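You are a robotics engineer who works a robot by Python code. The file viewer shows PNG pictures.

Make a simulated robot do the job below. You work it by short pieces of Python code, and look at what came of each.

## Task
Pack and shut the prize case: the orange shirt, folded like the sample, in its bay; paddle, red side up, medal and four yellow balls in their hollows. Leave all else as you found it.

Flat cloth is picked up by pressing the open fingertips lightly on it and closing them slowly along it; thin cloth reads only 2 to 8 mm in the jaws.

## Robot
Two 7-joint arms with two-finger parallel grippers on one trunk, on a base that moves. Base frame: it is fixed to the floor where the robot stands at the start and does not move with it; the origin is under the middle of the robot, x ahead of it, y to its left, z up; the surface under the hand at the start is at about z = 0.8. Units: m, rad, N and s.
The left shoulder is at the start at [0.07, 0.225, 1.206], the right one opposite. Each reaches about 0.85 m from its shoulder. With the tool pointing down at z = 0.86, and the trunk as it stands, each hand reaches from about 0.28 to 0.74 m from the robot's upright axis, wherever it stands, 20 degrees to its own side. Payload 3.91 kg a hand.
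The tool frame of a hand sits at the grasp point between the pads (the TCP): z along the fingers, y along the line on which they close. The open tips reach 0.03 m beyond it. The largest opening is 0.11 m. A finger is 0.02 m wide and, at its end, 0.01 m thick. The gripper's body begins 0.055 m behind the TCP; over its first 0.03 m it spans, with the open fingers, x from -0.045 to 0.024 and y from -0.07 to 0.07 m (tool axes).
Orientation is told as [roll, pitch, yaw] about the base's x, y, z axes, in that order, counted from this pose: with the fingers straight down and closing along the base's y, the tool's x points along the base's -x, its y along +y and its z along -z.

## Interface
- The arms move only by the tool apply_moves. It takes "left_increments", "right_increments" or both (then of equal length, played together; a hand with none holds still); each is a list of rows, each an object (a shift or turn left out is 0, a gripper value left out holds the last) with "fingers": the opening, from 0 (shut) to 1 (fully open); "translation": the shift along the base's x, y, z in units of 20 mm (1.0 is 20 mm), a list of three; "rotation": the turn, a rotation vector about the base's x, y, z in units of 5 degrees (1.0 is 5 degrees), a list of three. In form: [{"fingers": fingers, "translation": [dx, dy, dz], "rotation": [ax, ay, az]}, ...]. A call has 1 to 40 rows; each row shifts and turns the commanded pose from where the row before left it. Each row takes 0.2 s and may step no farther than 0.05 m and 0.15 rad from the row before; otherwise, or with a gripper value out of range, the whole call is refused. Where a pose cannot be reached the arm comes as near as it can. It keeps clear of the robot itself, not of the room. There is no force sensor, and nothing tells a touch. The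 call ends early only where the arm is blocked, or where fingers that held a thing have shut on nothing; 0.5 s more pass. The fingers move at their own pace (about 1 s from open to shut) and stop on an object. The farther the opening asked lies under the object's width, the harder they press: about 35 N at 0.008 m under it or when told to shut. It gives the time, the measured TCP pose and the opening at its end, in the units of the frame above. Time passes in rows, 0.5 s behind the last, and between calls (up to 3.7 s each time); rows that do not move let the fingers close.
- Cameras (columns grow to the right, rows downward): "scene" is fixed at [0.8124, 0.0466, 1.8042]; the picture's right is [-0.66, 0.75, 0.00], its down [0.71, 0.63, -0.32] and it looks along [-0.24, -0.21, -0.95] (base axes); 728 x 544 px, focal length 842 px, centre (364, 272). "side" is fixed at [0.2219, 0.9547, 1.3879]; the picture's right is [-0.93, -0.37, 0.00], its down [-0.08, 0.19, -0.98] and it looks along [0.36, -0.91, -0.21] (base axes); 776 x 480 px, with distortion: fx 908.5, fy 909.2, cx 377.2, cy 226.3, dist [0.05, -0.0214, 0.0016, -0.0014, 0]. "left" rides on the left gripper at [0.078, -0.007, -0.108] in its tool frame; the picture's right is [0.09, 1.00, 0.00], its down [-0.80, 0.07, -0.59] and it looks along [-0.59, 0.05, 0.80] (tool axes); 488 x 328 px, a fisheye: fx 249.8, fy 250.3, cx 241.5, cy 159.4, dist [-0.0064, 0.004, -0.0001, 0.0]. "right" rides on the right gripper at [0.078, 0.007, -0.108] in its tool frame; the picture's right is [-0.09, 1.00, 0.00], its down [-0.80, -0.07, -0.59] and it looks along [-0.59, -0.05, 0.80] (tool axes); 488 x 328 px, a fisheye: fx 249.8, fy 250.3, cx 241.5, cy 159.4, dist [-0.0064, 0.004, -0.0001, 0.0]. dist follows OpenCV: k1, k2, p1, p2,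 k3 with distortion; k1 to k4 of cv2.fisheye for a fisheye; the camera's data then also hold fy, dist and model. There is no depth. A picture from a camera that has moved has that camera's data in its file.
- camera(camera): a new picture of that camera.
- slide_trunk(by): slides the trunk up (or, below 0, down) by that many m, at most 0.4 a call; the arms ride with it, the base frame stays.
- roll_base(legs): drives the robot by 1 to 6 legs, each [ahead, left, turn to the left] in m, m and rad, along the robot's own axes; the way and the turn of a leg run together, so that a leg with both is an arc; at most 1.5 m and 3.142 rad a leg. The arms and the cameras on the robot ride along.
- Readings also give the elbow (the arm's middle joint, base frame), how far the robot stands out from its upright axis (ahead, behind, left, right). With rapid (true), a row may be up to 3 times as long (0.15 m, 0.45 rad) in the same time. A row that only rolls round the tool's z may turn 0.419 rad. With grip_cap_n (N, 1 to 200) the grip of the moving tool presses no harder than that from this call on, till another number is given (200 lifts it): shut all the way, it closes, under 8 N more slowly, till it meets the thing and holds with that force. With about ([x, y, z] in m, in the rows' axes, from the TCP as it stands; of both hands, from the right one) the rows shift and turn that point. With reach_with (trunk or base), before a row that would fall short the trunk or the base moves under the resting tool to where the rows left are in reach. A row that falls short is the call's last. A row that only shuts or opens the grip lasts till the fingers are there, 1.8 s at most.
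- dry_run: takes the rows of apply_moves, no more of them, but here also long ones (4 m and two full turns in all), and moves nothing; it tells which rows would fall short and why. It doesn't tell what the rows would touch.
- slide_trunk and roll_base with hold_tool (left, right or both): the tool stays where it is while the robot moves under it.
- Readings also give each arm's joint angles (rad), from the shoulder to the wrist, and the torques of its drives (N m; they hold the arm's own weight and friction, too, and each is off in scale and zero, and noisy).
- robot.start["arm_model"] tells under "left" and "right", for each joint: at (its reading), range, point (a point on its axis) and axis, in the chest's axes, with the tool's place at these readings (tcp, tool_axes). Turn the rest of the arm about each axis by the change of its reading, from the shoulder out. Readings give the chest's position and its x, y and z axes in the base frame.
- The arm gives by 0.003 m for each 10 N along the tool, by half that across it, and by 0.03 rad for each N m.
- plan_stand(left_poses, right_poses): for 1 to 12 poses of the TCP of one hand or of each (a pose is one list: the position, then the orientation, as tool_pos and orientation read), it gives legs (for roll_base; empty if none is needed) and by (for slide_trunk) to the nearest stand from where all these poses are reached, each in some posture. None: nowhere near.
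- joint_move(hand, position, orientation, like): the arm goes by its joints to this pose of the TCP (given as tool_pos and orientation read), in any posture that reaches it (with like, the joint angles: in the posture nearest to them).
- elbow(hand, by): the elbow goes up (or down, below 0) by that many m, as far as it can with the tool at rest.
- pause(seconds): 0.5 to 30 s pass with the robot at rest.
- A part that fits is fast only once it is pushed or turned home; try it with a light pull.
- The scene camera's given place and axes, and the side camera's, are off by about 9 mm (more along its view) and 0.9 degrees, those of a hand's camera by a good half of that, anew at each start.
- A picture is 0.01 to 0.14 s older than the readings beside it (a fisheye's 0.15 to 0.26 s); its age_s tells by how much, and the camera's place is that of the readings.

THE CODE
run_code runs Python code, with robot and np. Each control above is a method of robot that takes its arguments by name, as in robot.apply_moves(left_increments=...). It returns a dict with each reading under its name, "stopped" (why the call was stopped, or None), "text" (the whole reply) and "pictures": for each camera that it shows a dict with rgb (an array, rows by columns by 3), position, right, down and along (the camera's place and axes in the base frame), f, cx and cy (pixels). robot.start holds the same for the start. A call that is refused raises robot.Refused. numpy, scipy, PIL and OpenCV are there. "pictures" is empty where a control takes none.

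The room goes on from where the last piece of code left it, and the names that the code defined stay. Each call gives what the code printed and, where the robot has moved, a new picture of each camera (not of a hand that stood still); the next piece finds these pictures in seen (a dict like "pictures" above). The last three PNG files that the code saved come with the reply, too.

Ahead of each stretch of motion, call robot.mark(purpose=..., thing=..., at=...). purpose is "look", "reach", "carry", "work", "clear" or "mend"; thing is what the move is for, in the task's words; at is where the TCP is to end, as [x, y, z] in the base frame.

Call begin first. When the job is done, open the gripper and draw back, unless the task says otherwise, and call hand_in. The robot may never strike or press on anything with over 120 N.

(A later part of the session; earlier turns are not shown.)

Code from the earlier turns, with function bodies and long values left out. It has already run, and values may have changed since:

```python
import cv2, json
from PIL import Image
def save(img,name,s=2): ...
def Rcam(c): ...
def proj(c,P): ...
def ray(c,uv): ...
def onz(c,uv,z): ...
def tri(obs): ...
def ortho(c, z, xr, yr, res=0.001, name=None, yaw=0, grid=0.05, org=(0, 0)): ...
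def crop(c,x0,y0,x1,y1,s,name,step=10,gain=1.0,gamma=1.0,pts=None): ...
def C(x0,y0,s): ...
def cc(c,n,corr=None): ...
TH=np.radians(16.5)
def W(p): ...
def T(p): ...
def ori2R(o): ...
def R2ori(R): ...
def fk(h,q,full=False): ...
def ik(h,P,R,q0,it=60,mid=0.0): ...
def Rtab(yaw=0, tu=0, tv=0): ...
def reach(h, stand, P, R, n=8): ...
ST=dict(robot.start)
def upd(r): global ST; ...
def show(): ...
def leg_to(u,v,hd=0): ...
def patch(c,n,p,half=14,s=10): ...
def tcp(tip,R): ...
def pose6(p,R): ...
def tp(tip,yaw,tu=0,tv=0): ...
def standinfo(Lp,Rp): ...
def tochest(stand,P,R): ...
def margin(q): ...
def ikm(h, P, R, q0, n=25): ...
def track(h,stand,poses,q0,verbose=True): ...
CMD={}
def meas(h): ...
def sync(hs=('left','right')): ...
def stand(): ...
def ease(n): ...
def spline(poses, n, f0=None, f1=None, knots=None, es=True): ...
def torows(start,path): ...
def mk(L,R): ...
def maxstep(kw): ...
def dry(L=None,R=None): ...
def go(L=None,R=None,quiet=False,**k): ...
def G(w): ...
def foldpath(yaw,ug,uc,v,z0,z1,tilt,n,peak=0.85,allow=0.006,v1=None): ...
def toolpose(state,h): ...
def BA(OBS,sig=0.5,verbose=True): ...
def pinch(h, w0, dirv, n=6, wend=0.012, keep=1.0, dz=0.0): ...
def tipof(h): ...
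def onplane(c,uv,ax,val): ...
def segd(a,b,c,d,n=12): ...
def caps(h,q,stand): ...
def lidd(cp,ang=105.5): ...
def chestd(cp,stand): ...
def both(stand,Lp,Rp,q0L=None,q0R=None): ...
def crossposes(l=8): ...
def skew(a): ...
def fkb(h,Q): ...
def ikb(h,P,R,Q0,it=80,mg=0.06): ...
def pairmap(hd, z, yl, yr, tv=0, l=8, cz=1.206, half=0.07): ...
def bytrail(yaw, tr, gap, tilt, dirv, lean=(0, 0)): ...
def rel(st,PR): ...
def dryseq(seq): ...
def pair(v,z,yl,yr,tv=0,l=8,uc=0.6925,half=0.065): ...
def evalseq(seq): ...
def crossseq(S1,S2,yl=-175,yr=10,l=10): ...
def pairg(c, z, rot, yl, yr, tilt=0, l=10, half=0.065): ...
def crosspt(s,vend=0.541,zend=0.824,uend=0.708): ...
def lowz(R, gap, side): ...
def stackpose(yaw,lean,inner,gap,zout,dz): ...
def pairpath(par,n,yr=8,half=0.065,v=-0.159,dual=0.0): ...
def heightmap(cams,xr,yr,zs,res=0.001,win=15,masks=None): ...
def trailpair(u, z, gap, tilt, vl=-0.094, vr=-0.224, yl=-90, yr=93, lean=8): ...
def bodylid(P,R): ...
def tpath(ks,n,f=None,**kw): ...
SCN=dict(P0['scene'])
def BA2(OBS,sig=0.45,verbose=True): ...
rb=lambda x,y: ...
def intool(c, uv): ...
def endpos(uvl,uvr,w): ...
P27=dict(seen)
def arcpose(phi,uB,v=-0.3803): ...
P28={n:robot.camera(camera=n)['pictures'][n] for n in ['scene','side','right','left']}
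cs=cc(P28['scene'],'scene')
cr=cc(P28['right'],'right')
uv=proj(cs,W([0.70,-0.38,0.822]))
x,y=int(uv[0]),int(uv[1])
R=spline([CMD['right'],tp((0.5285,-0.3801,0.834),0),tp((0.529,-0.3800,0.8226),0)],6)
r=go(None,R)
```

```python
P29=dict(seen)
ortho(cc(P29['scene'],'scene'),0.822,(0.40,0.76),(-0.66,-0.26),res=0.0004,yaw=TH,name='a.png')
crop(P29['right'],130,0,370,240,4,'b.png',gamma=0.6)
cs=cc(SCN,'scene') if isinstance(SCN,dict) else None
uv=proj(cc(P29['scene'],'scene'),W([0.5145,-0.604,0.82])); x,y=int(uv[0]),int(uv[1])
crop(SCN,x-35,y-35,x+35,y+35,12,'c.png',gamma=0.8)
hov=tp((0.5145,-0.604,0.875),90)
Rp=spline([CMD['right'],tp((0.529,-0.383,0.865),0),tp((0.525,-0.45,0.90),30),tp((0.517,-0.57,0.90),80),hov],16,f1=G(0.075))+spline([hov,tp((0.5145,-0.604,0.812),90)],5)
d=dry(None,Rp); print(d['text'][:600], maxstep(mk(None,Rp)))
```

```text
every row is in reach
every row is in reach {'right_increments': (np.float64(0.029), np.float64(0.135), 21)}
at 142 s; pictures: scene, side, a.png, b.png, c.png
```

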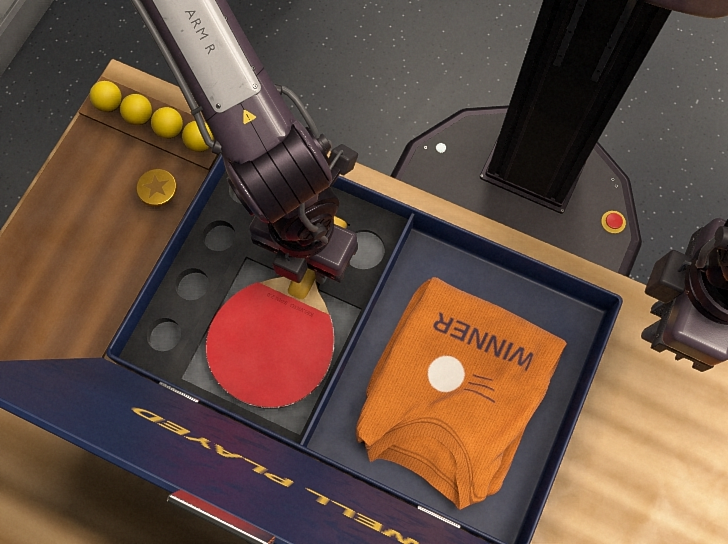

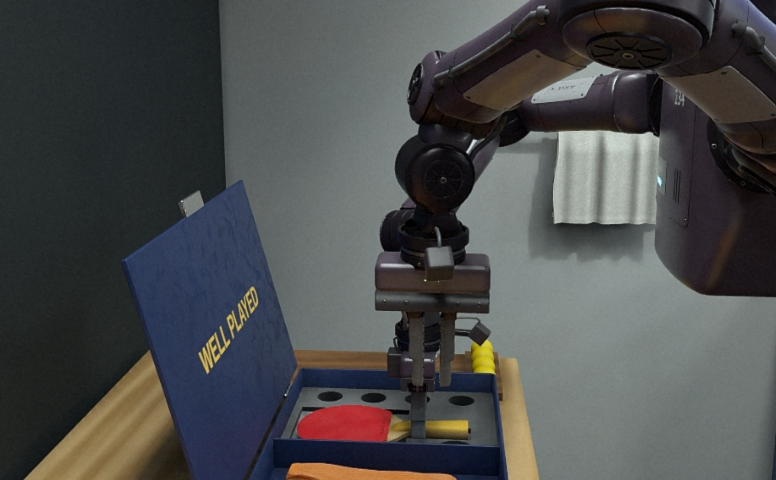

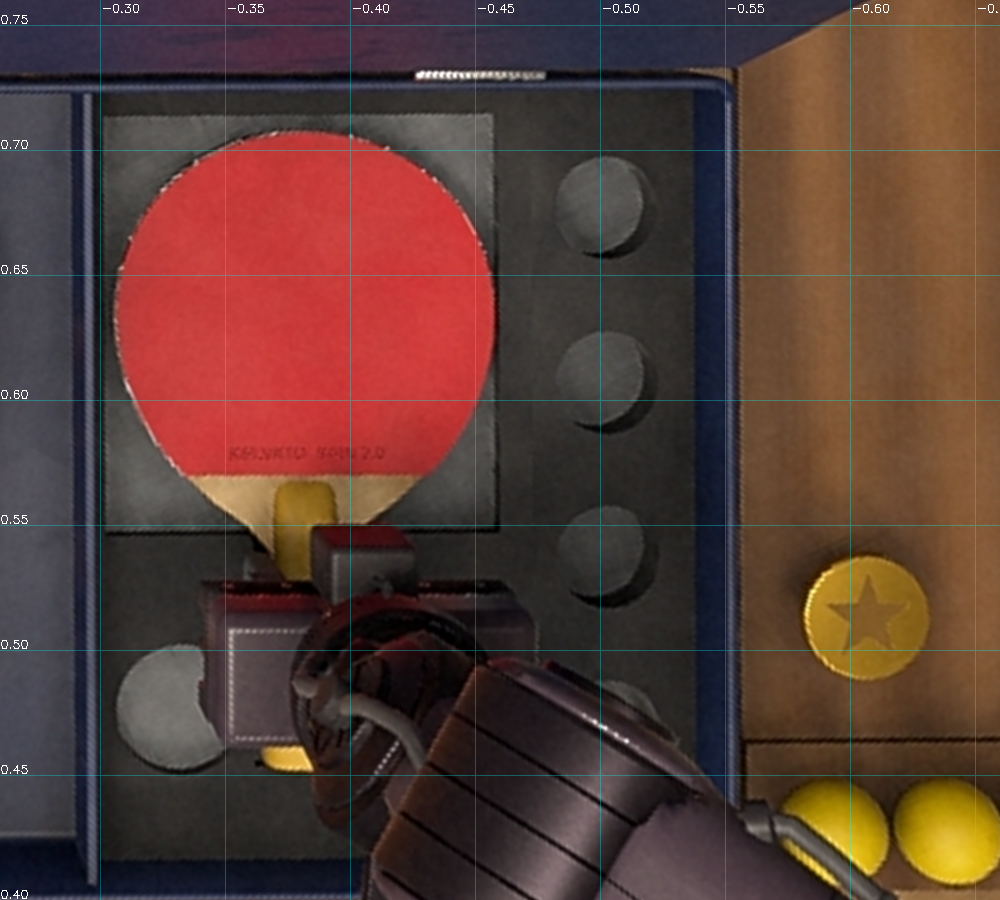

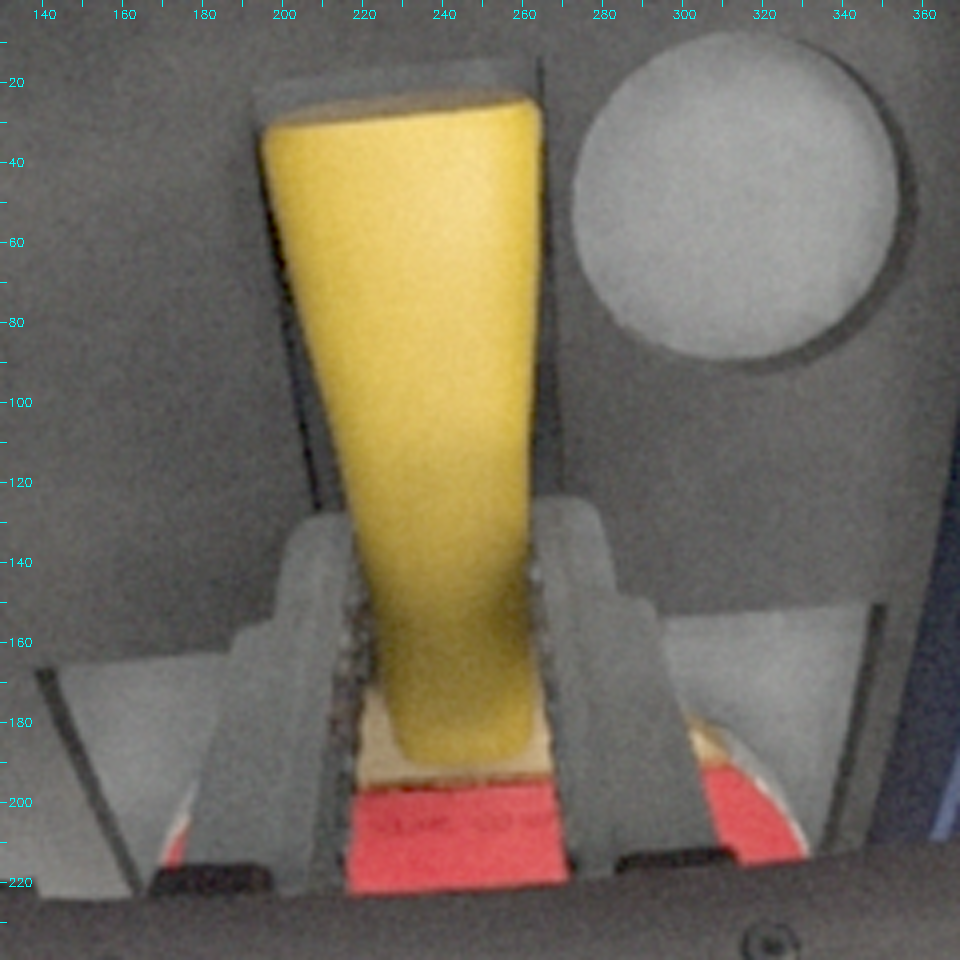

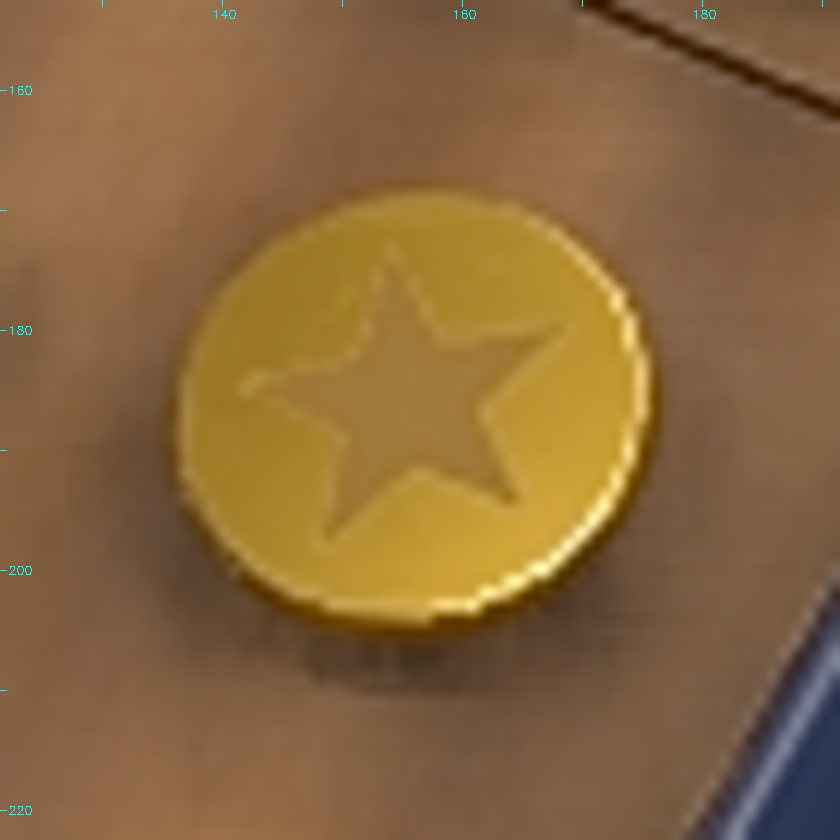

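```python
robot.mark(purpose='clear',thing='paddle',at=W([0.529,-0.383,0.895]).tolist())
c=CMD['right']
r=go(None,[(c[0],c[1],G(0.042))]); print(r['stopped'])
hov=tp((0.5145,-0.604,0.872),90)
Rp=spline([CMD['right'],tp((0.529,-0.382,0.865),0),tp((0.525,-0.45,0.897),30),tp((0.517,-0.57,0.895),80),hov],17,f1=G(0.075))
Rp=[(p,R_,G(0.042) if i<4 else f) for i,(p,R_,f) in enumerate(Rp)]
print(maxstep(mk(None,Rp)))
robot.mark(purpose='reach',thing='medal',at=W([0.5145,-0.604,0.845]).tolist())
r=go(None,Rp); print(r['stopped'])
```

```text
right at [ 0.5292 -0.3807  0.8531] err mm [ 0.2 -0.7  0.5] deg [-0.   0.1  0.1] gap 0.0422 q [1.485, 0.691, -2.101, 1.726, -0.998, -0.152, 2.571] tq [14.86, 0.25, 6.24, 1.0, -0.16, 0.02, 0.09]
None
{'right_increments': (np.float64(0.028), np.float64(0.127), 17)}
right at [ 0.5145 -0.6048  0.9016] err mm [ 0.  -0.8 -0.4] deg [ 0.   0.4 -0.1] gap 0.0752 q [1.653, 1.253, -2.15, 1.689, -1.073, -0.031, 0.417] tq [10.87, -2.01, 7.55, 0.08, -0.02, -0.06, 0.05]
None
at 147 s; pictures: scene, right, side
```

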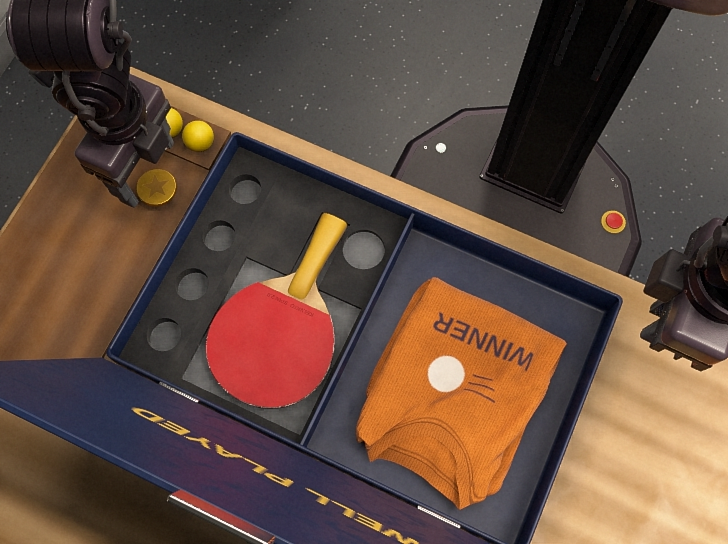

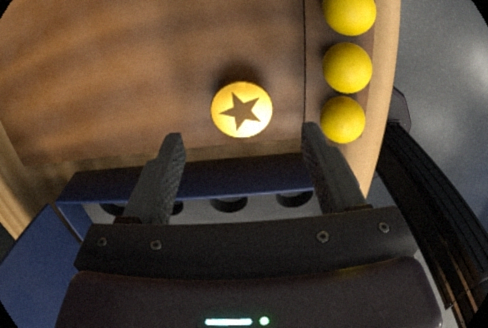

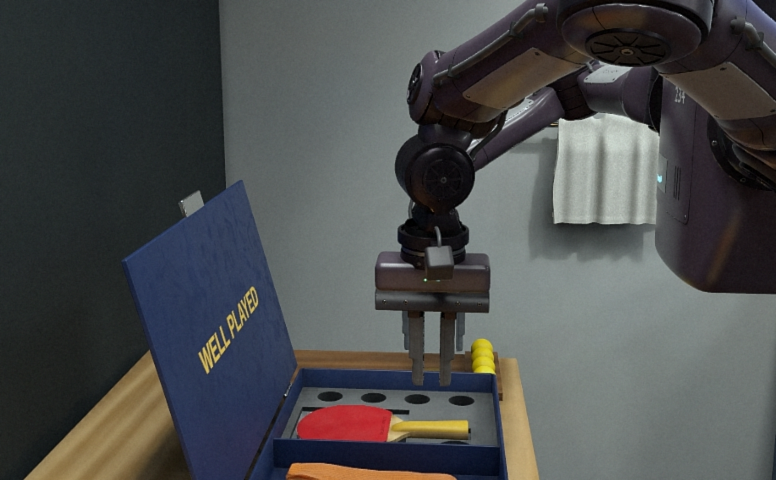

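```python
P30=dict(seen)
crop(P30['right'],195,55,295,155,9,'a.png',gamma=0.7)
ortho(cc(P30['scene'],'scene'),0.822,(0.40,0.76),(-0.66,-0.26),res=0.0004,yaw=TH,name='b.png')
crop(P29['right'],0,110,50,190,12,'c.png',gamma=0.6)
```

```text
at 147 s; pictures: a.png, b.png, c.png
```

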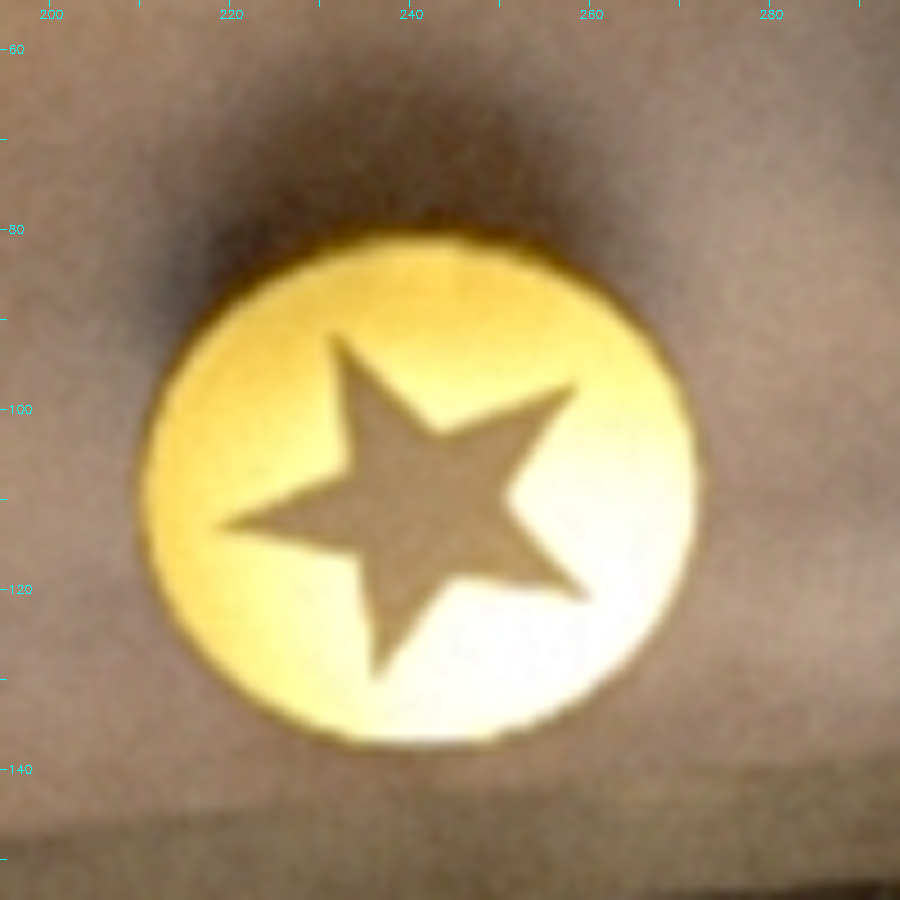

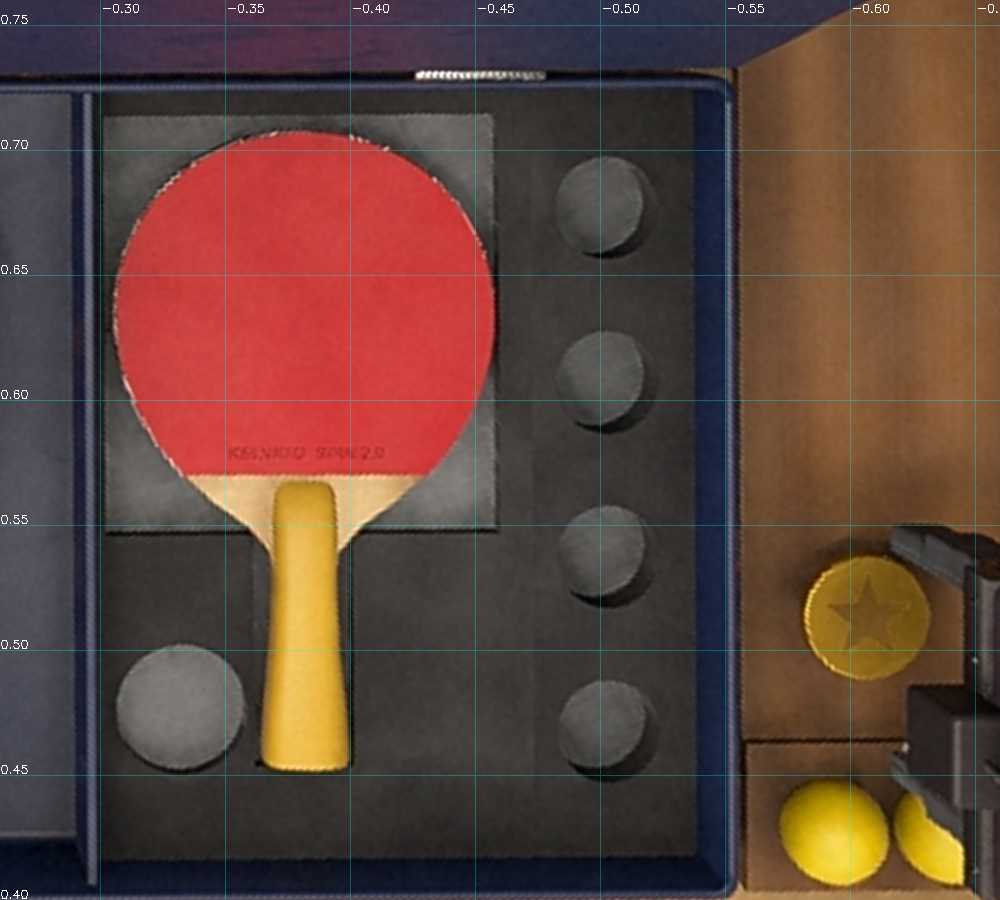

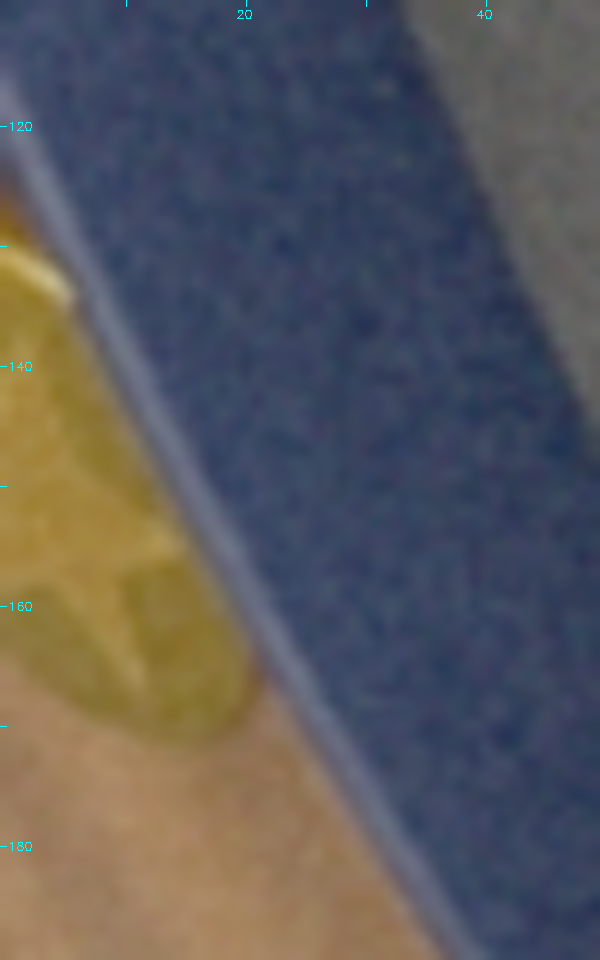

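```python
cs=cc(P30['scene'],'scene'); cr=cc(P30['right'],'right'); cd=cc(P30['side'],'side')
A=[(231.3,91.3),(258.7,97.2),(260.3,121.5),(236.2,130.2),(218.3,113)]
B=[(154,172.7),(168.7,179.5),(164.7,194.7),(148.3,198),(141.5,184.7)]
for a in A:
    p=onplane(cr,a,2,0.822); 
    b=min(B,key=lambda b:np.linalg.norm(onplane(cs,b,2,0.822)-p))
    t=tri([(cr,a),(cs,b)]); print(a,b,np.round(p,4),np.round(onplane(cs,b,2,0.822),4),t if not isinstance(t,np.ndarray) else np.round(T(t),4))
crop(P30['side'],280,390,510,460,5,'a.png',gamma=0.7)
crop(P29['side'],280,390,510,460,5,'b.png',gamma=0.7)
```

```text
(231.3, 91.3) (141.5, 184.7) [ 0.52  -0.619  0.822] [ 0.519 -0.624  0.822] (array([ 0.67535043, -0.44772955,  0.82832118]), [array([-0.5, -0.2]), array([ 0.3, -0.2])])
(258.7, 97.2) (154, 172.7) [ 0.499 -0.612  0.822] [ 0.498 -0.618  0.822] (array([ 0.65390527, -0.44746704,  0.82949703]), [array([-0., -0.]), array([ 0., -0.])])
(260.3, 121.5) (168.7, 179.5) [ 0.499 -0.59   0.822] [ 0.498 -0.596  0.822] (array([ 0.64781108, -0.42714532,  0.82887677]), [array([-0.2, -0. ]), array([ 0.1, -0.1])])
(236.2, 130.2) (164.7, 194.7) [ 0.52  -0.583  0.822] [ 0.518 -0.591  0.822] (array([ 0.66543556, -0.41571761,  0.82908241]), [array([-0.5, -0.1]), array([ 0.2, -0.2])])
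(218.3, 113) (148.3, 198) [ 0.533 -0.601  0.822] [ 0.531 -0.607  0.822] (array([ 0.68214608, -0.42802716,  0.8284506 ]), [array([-0.6, -0.2]), array([ 0.3, -0.2])])
at 147 s; pictures: a.png, b.png
```

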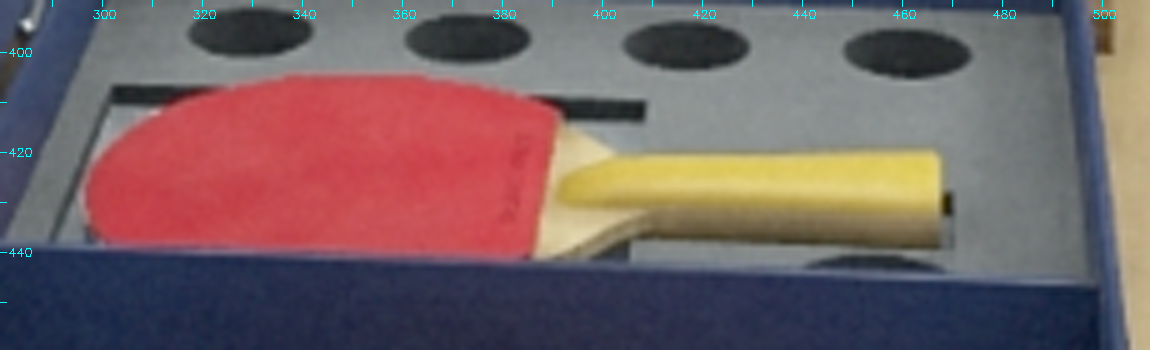

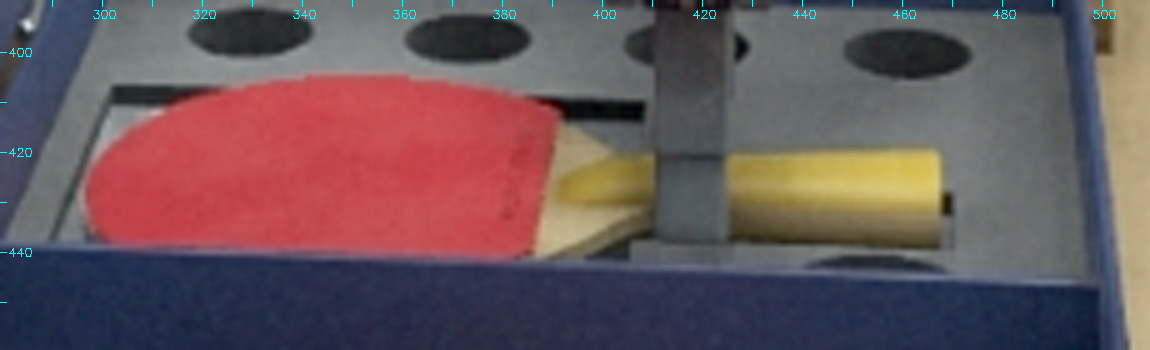

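```python
M0=W([0.5145,-0.604,0.826])
views=[]
for k in range(0,31):
    S=globals().get('P%d'%k)
    if not S: continue
    for n in ('right','left','side'):
        if n in S:
            c=cc(S[n],n); uv=proj(c,M0); h,w=c['rgb'].shape[:2]
            d=M0-c['position']
            if 5<uv[0]<w-5 and 5<uv[1]<h-5 and d@c['along']>0 and (n!='side' or k in (0,30)):
                print(k,n,np.round(uv,1),np.round(T(c['position']),3),round(np.linalg.norm(d),3)); views.append((k,n,c))
tiles=[]
for k,n,c in views:
    if n=='side': continue
    im=ortho(c,0.826,(0.47,0.56),(-0.65,-0.56),res=0.0004,yaw=TH,grid=0); cv2.putText(im,'%d%s'%(k,n),(2,12),0,0.5,(255,255,255),1); tiles.append(im[:225,:225])
while len(tiles)%5: tiles.append(np.zeros_like(tiles[0]))
Image.fromarray(np.vstack([np.hstack(tiles[i:i+5]) for i in range(0,len(tiles),5)])).save('a.png')
```

```text
0 right [144.8 150.3] [ 0.315 -0.299  1.265] 0.57
0 left [ 34.4 121.3] [0.412 0.02  1.319] 0.802
0 side [433.2 372.9] [0.477 0.853 1.394] 1.564
13 left [242.3 216.8] [0.457 0.009 1.197] 0.719
14 left [222.3 262. ] [0.509 0.008 1.052] 0.653
15 left [175.  289.5] [0.622 0.01  0.951] 0.636
16 left [179.1 289.1] [0.62  0.01  0.951] 0.636
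17 left [170.  291.6] [0.604 0.009 0.988] 0.64
18 left [182.2 308.5] [0.585 0.004 0.942] 0.623
19 left [163.2 293.3] [0.63  0.003 0.982] 0.638
20 left [202.6 283.7] [0.537 0.064 1.069] 0.711
21 left [228.9 289.7] [0.49  0.072 1.072] 0.72
22 right [325.3  19.1] [ 0.501 -0.665  1.01 ] 0.194
22 left [228.9 290. ] [0.489 0.07  1.072] 0.718
23 right [366.5  30. ] [ 0.5   -0.667  0.949] 0.139
23 left [228.9 290. ] [0.489 0.07  1.072] 0.718
24 right [287.6  85.8] [ 0.438 -0.637  1.031] 0.221
24 left [228.9 290. ] [0.489 0.07  1.072] 0.718
25 right [277.9  44.9] [ 0.465 -0.638  1.088] 0.269
25 left [228.9 290.1] [0.489 0.07  1.072] 0.718
26 right [268.3  32.6] [ 0.466 -0.638  1.187] 0.366
26 left [229.7 259.4] [0.49  0.07  1.171] 0.758
27 right [63.6 50.3] [ 0.501 -0.373  1.107] 0.364
27 left [229.9 259.1] [0.49  0.072 1.172] 0.76
28 right [ 14.8 144.1] [ 0.443 -0.375  0.977] 0.283
28 left [229.8 259.1] [0.49  0.072 1.172] 0.76
29 left [230.  259.1] [0.489 0.072 1.172] 0.76
30 right [240.6 109.6] [ 0.509 -0.687  1.005] 0.198
30 left [230. 259.] [0.49  0.07  1.173] 0.759
30 side [433.2 372.9] [0.477 0.853 1.394] 1.564
at 147 s; pictures: a.png
```

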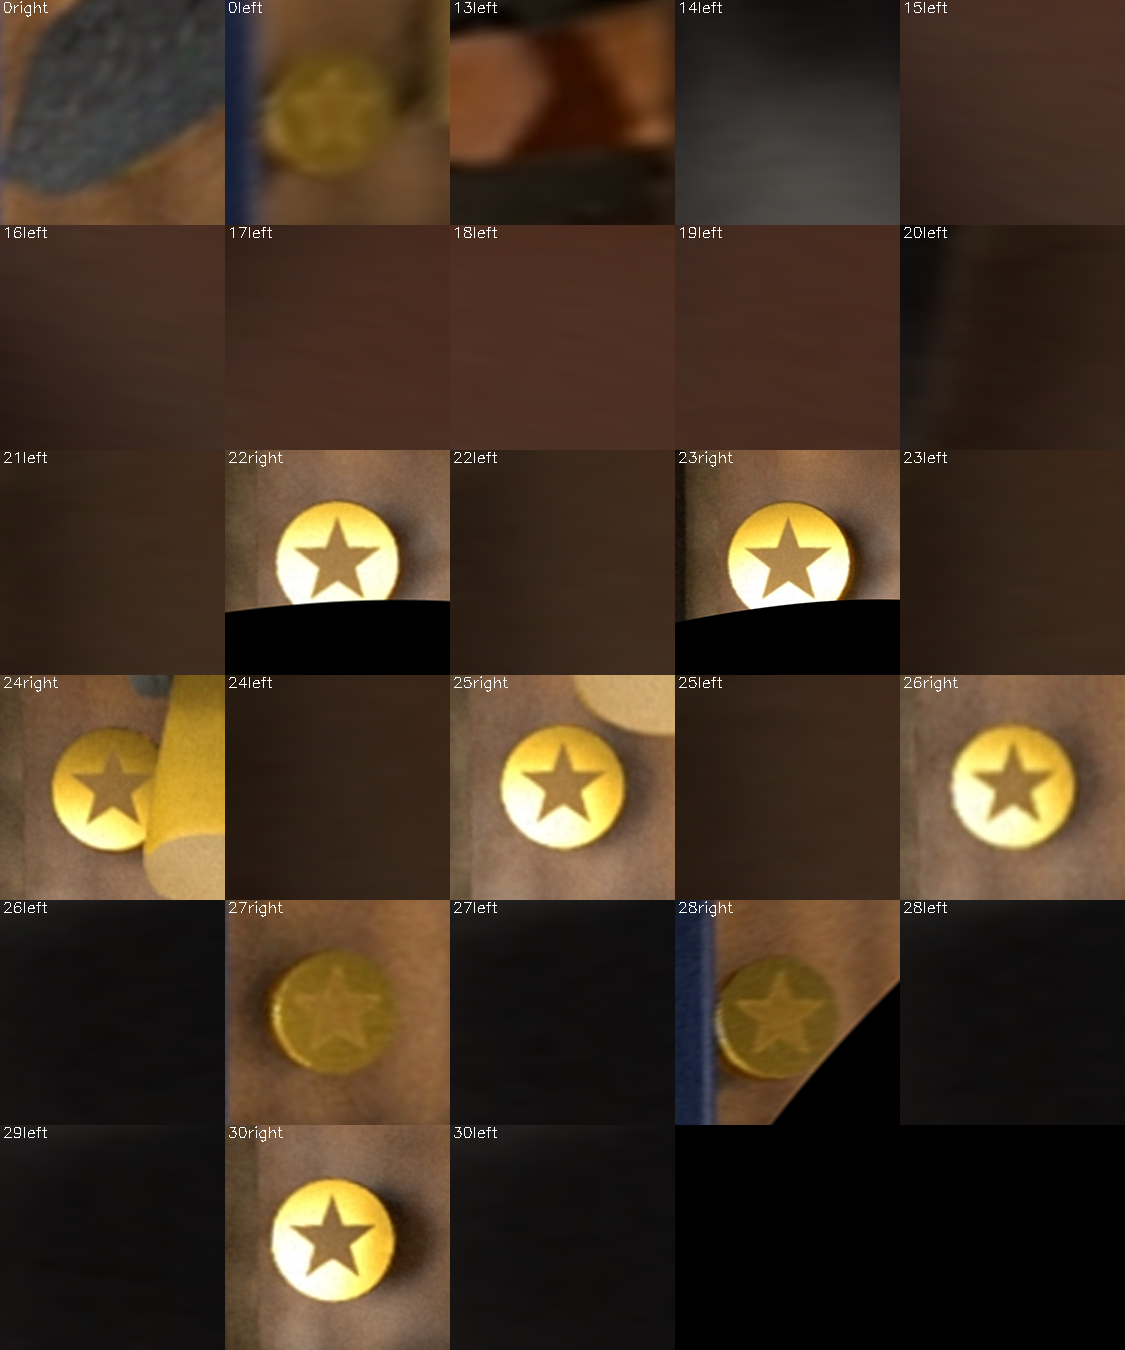

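```python
tiles=[]
for S,n in ((P28,'right'),(P29,'right'),(P27,'right'),(P30,'scene')):
    c=cc(S[n],n); im=ortho(c,0.8215,(0.436,0.516),(-0.373,-0.293),res=0.00016,yaw=TH,grid=0)
    im=(np.clip(im/255*1.3,0,1)**0.7*255).astype(np.uint8)[:500,:500].copy()
    cv2.circle(im,(250,250),int(0.026/0.00016),(0,255,0),1); cv2.circle(im,(250,250),2,(0,255,0),1); tiles.append(im)
Image.fromarray(np.vstack([np.hstack(tiles[:2]),np.hstack(tiles[2:])])).save('a.png')
robot.mark(purpose='reach',thing='medal',at=W([0.5137,-0.6045,0.849]).tolist())
Rp=spline([CMD['right'],tp((0.5137,-0.6040,0.819),90)],7,f1=G(0.064))
r=go(None,Rp); print(r['stopped'])
```

```text
right at [ 0.5142 -0.6042  0.8481] err mm [ 0.5 -0.2 -0.9] deg [ 0.   0.4 -0.1] gap 0.0642 q [1.429, 1.182, -2.065, 1.574, -0.949, -0.054, 0.384] tq [11.69, 0.47, 6.26, 0.11, -0.02, 0.05, 0.13]
None
at 149 s; pictures: scene, right, side, a.png
```

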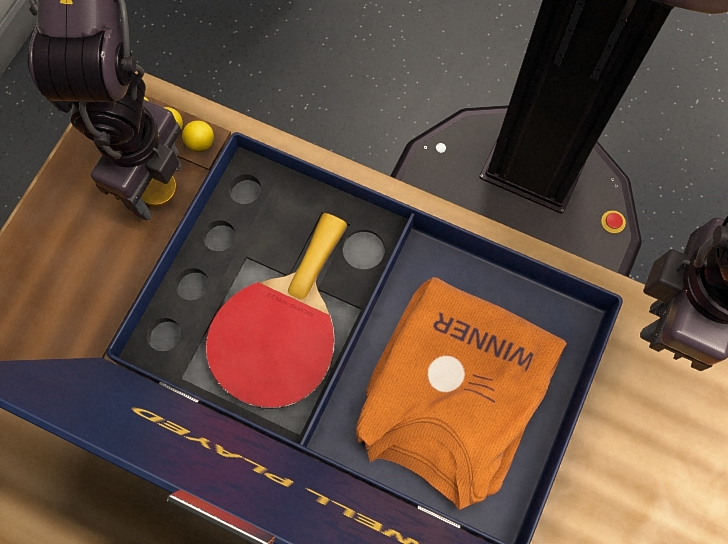

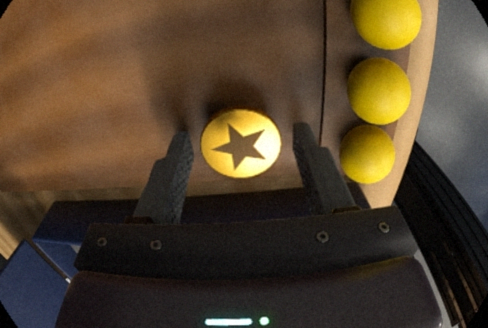

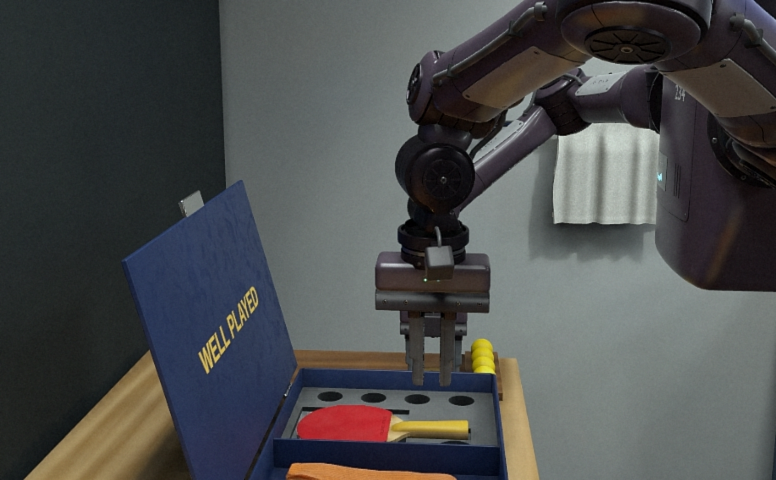

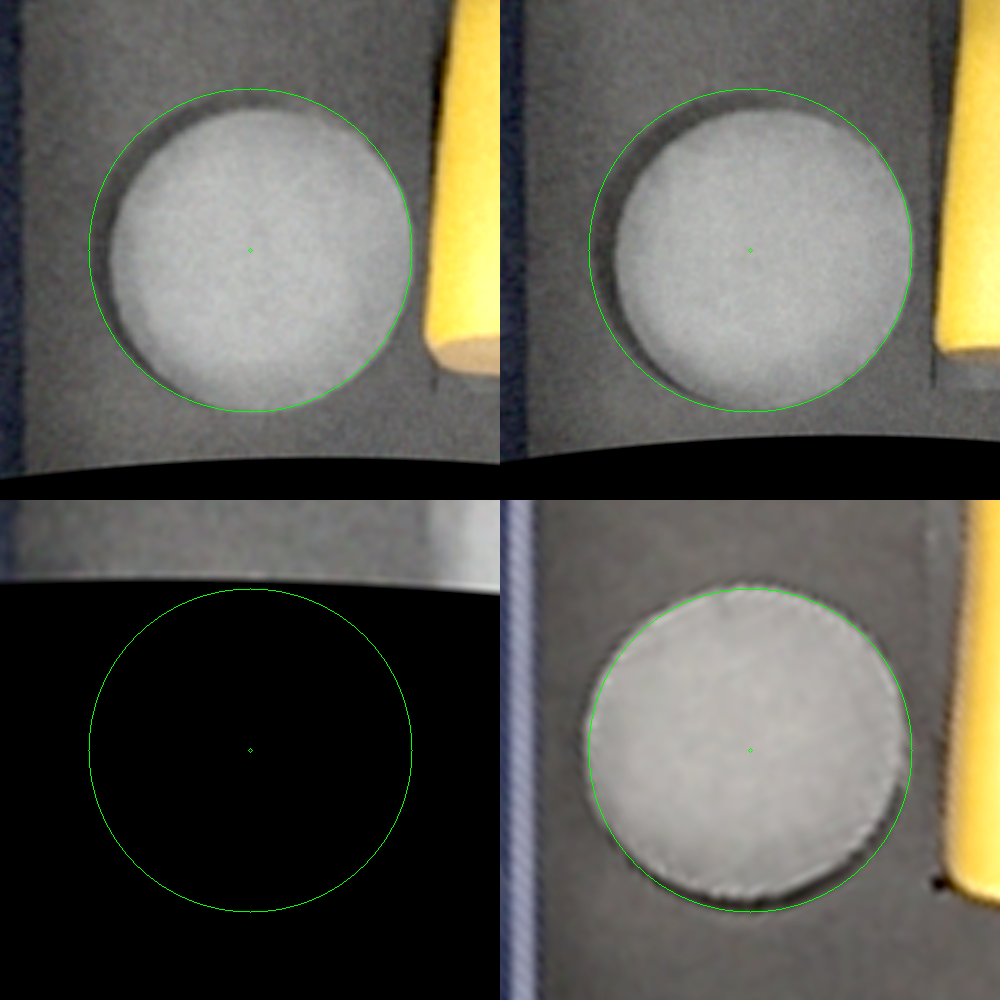

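```python
P31=dict(seen)
crop(P31['right'],160,90,330,210,6,'a.png',gamma=0.6)
def starfit(c,z,u0,v0,half=0.03,res=0.0001):
    im=ortho(c,z,(u0-half,u0+half),(v0-half,v0+half),res=res,yaw=TH,grid=0).astype(float)
    g=im[...,0]*0.5+im[...,1]*0.5
    n=g.shape[0]; yy,xx=np.mgrid[:g.shape[0],:g.shape[1]]
    rr=np.hypot(yy-n/2,xx-n/2)*res
    inner=np.median(g[rr<0.004]); outer=np.percentile(g[(rr>0.018)&(rr<0.021)],15)
    m=(g<(inner+outer)/2).astype(np.uint8)
    k,lab=cv2.connectedComponents(m); m=lab==lab[n//2,n//2]
    cy,cx=yy[m].mean(),xx[m].mean()
    return np.array([u0+half-cy*res,v0+half-cx*res,z]), np.sqrt(m.sum())*res
obs=[]
for k in (22,23,25,26,30,31):
    c=cc(globals()['P%d'%k]['right'],'right'); p,a=starfit(c,0.8245,0.514,-0.604); print(k,np.round(p*1000,2),round(a*1000,2))
    obs.append((c,proj(c,W(p))))
p,e=tri(obs[-2:]); print(T(p),e)
p,e=tri(obs[:4]); print(T(p),e)
p,e=tri(obs); print(T(p),e)
```

```text
22 [ 521.67 -602.24  824.5 ] 50.65
23 [ 521.07 -601.59  824.5 ] 51.1
25 [ 516.59 -605.22  824.5 ] 18.4
26 [ 516.43 -605.37  824.5 ] 18.52
30 [ 514.5  -602.46  824.5 ] 18.98
31 [ 514.28 -605.68  824.5 ] 46.29
[ 0.51514615 -0.59347937  0.805261  ] [array([-0.,  0.]), array([ 0., -0.])]
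[ 0.51781003 -0.60568017  0.83189467] [array([-1.2, -4.1]), array([-0.1, -3.9]), array([0.6, 2.5]), array([0.4, 1.6])]
[ 0.51676708 -0.60573521  0.83000241] [array([-2.1, -5.7]), array([-1.7, -6.6]), array([0.2, 1.1]), array([0.1, 0.7]), array([-3.2, -0.5]), array([-4.1,  5.3])]
at 149 s; pictures: a.png
```

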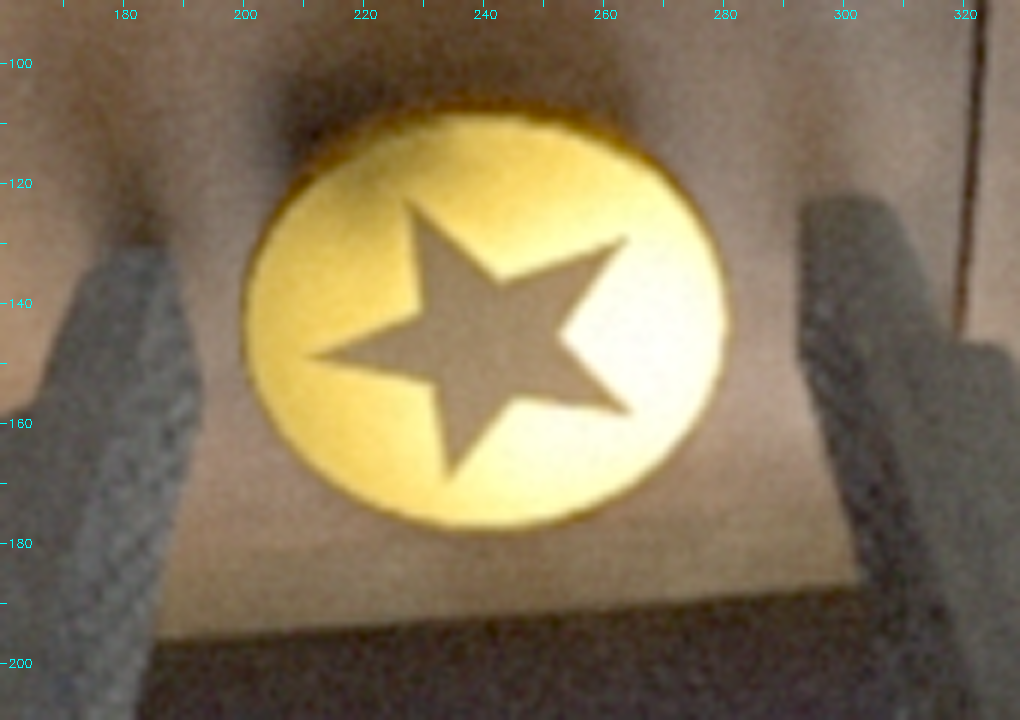

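```python
def starfit(c,z,u0,v0,half=0.03,res=0.0001,ret=False):
    im=ortho(c,z,(u0-half,u0+half),(v0-half,v0+half),res=res,yaw=TH,grid=0).astype(float)
    g=im[...,0]
    n=g.shape[0]; yy,xx=np.mgrid[:g.shape[0],:g.shape[1]]
    rr=np.hypot(yy-n/2,xx-n/2)*res
    inner=np.median(g[rr<0.004]); sel=(rr>0.012)&(rr<0.017); outer=np.percentile(g[sel],70)
    m=((g<(inner+outer)/2)&(rr<0.021)).astype(np.uint8)
    k,lab=cv2.connectedComponents(m); m=lab==lab[n//2,n//2]
    cy,cx=yy[m].mean(),xx[m].mean()
    return np.array([u0+half-cy*res,v0+half-cx*res,z]), np.sqrt(m.sum())*res
obs=[]
for k in (22,23,25,26,30,31):
    c=cc(globals()['P%d'%k]['right'],'right'); p,a=starfit(c,0.8245,0.5145,-0.604); print(k,np.round(p*1000,2),round(a*1000,2),np.round(T(c['position']),4))
    obs.append((c,proj(c,W(p))))
for s in (obs[-2:],obs[:2],obs[:4],obs):
    p,e=tri(s); print(np.round(T(p)*1000,1),e)
# fingers' tip corners as projected
c=cc(P31['right'],'right'); Pm,Rm=meas('right')
pts=[proj(c,W(Pm+Rm@np.array([x,y,z]))) for x in (0.01,0,-0.01) for y in (-0.0321,0.0321) for z in (0.03,0.024)]
print(np.round(pts,1))
crop(P31['right'],160,90,330,210,6,'a.png',gamma=0.6,pts=pts)
```

```text
22 [ 515.61 -604.24  824.5 ] 19.79 [ 0.5006 -0.6654  1.0097]
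23 [ 515.66 -604.37  824.5 ] 19.95 [ 0.5003 -0.6673  0.9486]
25 [ 516.67 -605.24  824.5 ] 19.74 [ 0.4649 -0.6381  1.0885]
26 [ 516.37 -605.34  824.5 ] 19.75 [ 0.4656 -0.6382  1.1875]
30 [ 514.46 -602.36  824.5 ] 19.49 [ 0.5087 -0.687   1.0055]
31 [ 516.33 -605.59  824.5 ] 21.8 [ 0.5084 -0.6865  0.952 ]
[ 516.2 -595.   808.2] [array([-1.4, -0.1]), array([1.8, 0.2])]
[ 515.7 -604.   823.8] [array([-0. ,  0.1]), array([ 0. , -0.1])]
[ 515.6 -605.6  827.7] [array([-0.4,  0.4]), array([0.6, 0.8]), array([-0. , -0.4]), array([-0. , -0.2])]
[ 515.6 -605.4  827. ] [array([-0.4,  0.2]), array([0.4, 0.5]), array([ 0.1, -0.6]), array([ 0.1, -0.3]), array([-1.8, -2. ]), array([1.3, 2.4])]
[[188.5 129.5]
 [186.8 134.4]
 [292.2 121.3]
 [294.  126.1]
 [191.6 143. ]
 [190.1 148.2]
 [291.9 135.3]
 [293.6 140.4]
 [194.5 155.6]
 [193.2 161. ]
 [291.5 148.4]
 [293.1 153.7]]
at 149 s; pictures: a.png
```

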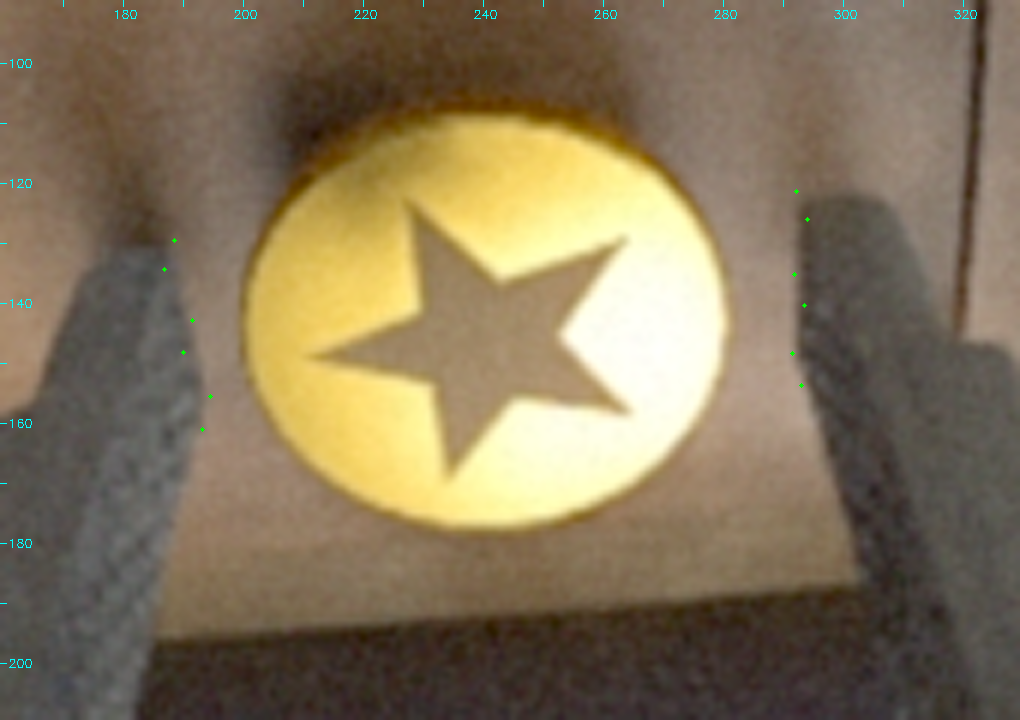

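```python
c=CMD['right']
r=go(None,[(c[0],c[1],G(0.035))],grip_cap_n=15); print(r['stopped'])
print(ST['right_finger_gap'])
```

```text
right at [ 0.514  -0.6044  0.8485] err mm [ 0.3 -0.4 -0.5] deg [ 0.   0.3 -0.2] gap 0.0488 q [1.429, 1.187, -2.063, 1.578, -0.948, -0.056, 0.384] tq [11.33, 0.41, 6.81, -0.38, -0.05, 0.1, 0.11]
None
0.0488
at 151 s; pictures: scene, right, side
```

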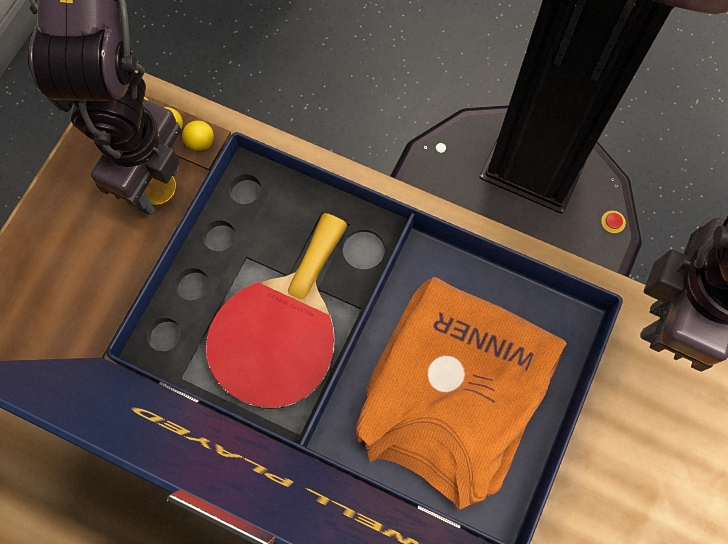

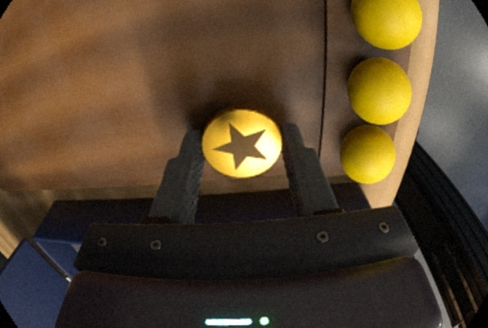

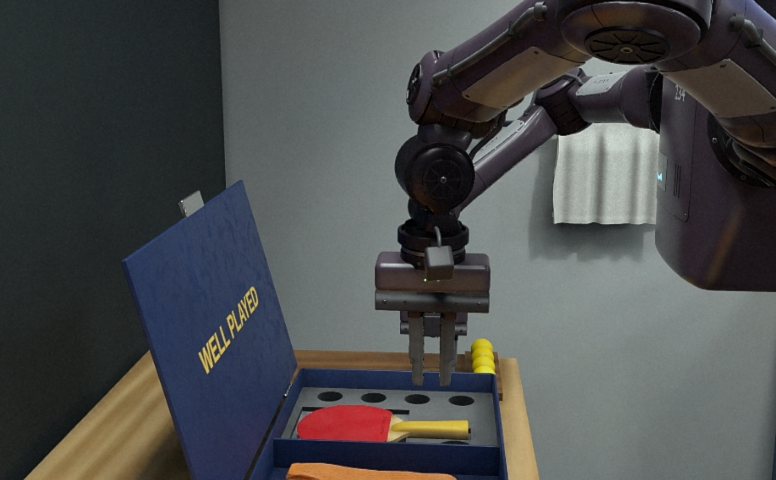

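```python
P32=dict(seen)
robot.mark(purpose='carry',thing='medal',at=W([0.4758,-0.3333,0.8525]).tolist())
Rp=spline([CMD['right'],tp((0.5135,-0.602,0.852),90),tp((0.508,-0.565,0.882),90),tp((0.485,-0.40,0.882),90),tp((0.4765,-0.340,0.868),90),tp((0.4755,-0.3333,0.852),90)],18)
d=dry(None,Rp); print(maxstep(mk(None,Rp)))
if 'every row' in d['text']:
    r=go(None,Rp); print(r['stopped'])
```

```text
every row is in reach
{'right_increments': (np.float64(0.024), np.float64(0.0), 18)}
STOPPED: stopped in row 5 (right hand): the held thing left the tool; the commanded pose is now the measured one
right at [ 0.5096 -0.5764  0.9081] err mm [  34.1 -243.1   26.1] deg [ 0.   0.1 -0.2] gap 0.0372 q [1.532, 1.26, -1.986, 1.759, -1.127, -0.094, 0.48] tq [10.76, -0.58, 7.54, -0.06, 0.02, 0.01, 0.01]
stopped in row 5 (right hand): the held thing left the tool; the commanded pose is now the measured one
at 152 s; pictures: scene, right, side
```

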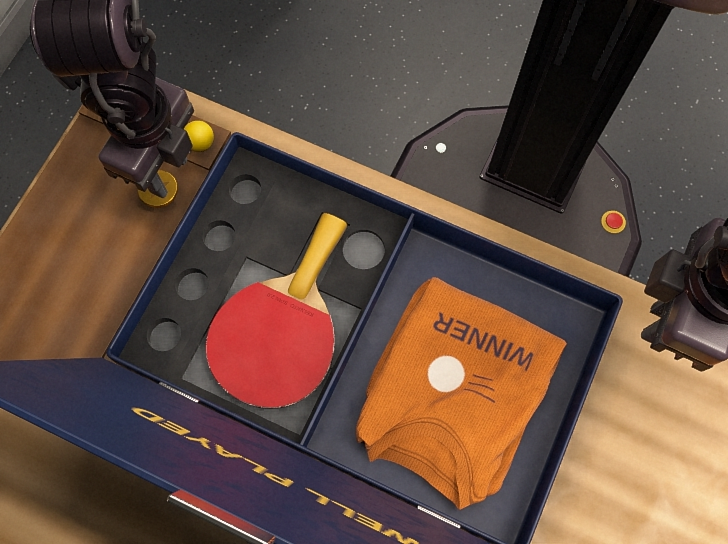

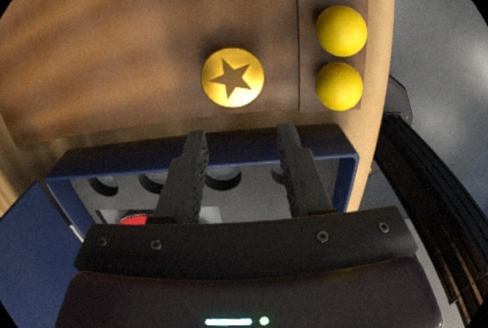

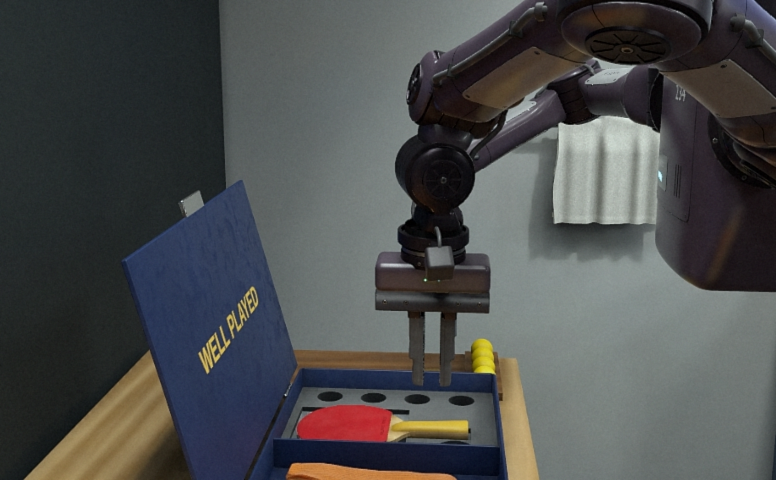

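```python
P33=dict(seen); sync(['right'])
crop(P32['right'],160,90,330,210,6,'a.png',gamma=0.6)
def rimfit(c,z,u0,v0,half=0.034,res=0.0001):
    im=ortho(c,z,(u0-half,u0+half),(v0-half,v0+half),res=res,yaw=TH,grid=0).astype(float)
    return im
tiles=[]
for k in (30,31,32,33):
    im=ortho(cc(globals()['P%d'%k]['right'],'right'),0.8245,(0.48,0.55),(-0.639,-0.569),res=0.00014,yaw=TH,grid=0)[:500,:500].copy()
    cv2.circle(im,(250,250),int(0.025/0.00014),(0,255,0),1); cv2.drawMarker(im,(250,250),(0,255,0),0,400,1); tiles.append(im)
Image.fromarray(np.vstack([np.hstack(tiles[:2]),np.hstack(tiles[2:])])).save('b.png')
tiles=[]
for S in (P29,P33):
    im=ortho(cc(S['scene'],'scene'),0.8245,(0.48,0.55),(-0.639,-0.569),res=0.00014,yaw=TH,grid=0)[:500,:500].copy()
    cv2.circle(im,(250,250),int(0.025/0.00014),(0,255,0),1); cv2.drawMarker(im,(250,250),(0,255,0),0,400,1); tiles.append(im)
for S in (P27,P28):
    im=ortho(cc(S['right'],'right'),0.8245,(0.48,0.55),(-0.639,-0.569),res=0.00014,yaw=TH,grid=0)[:500,:500].copy()
    im=(np.clip(im/255*1.5,0,1)**0.8*255).astype(np.uint8)
    cv2.circle(im,(250,250),int(0.025/0.00014),(0,255,0),1); cv2.drawMarker(im,(250,250),(0,255,0),0,400,1); tiles.append(im)
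Image.fromarray(np.vstack([np.hstack(tiles[:2]),np.hstack(tiles[2:])])).save('c.png')
```

```text
at 152 s; pictures: a.png, b.png, c.png
```

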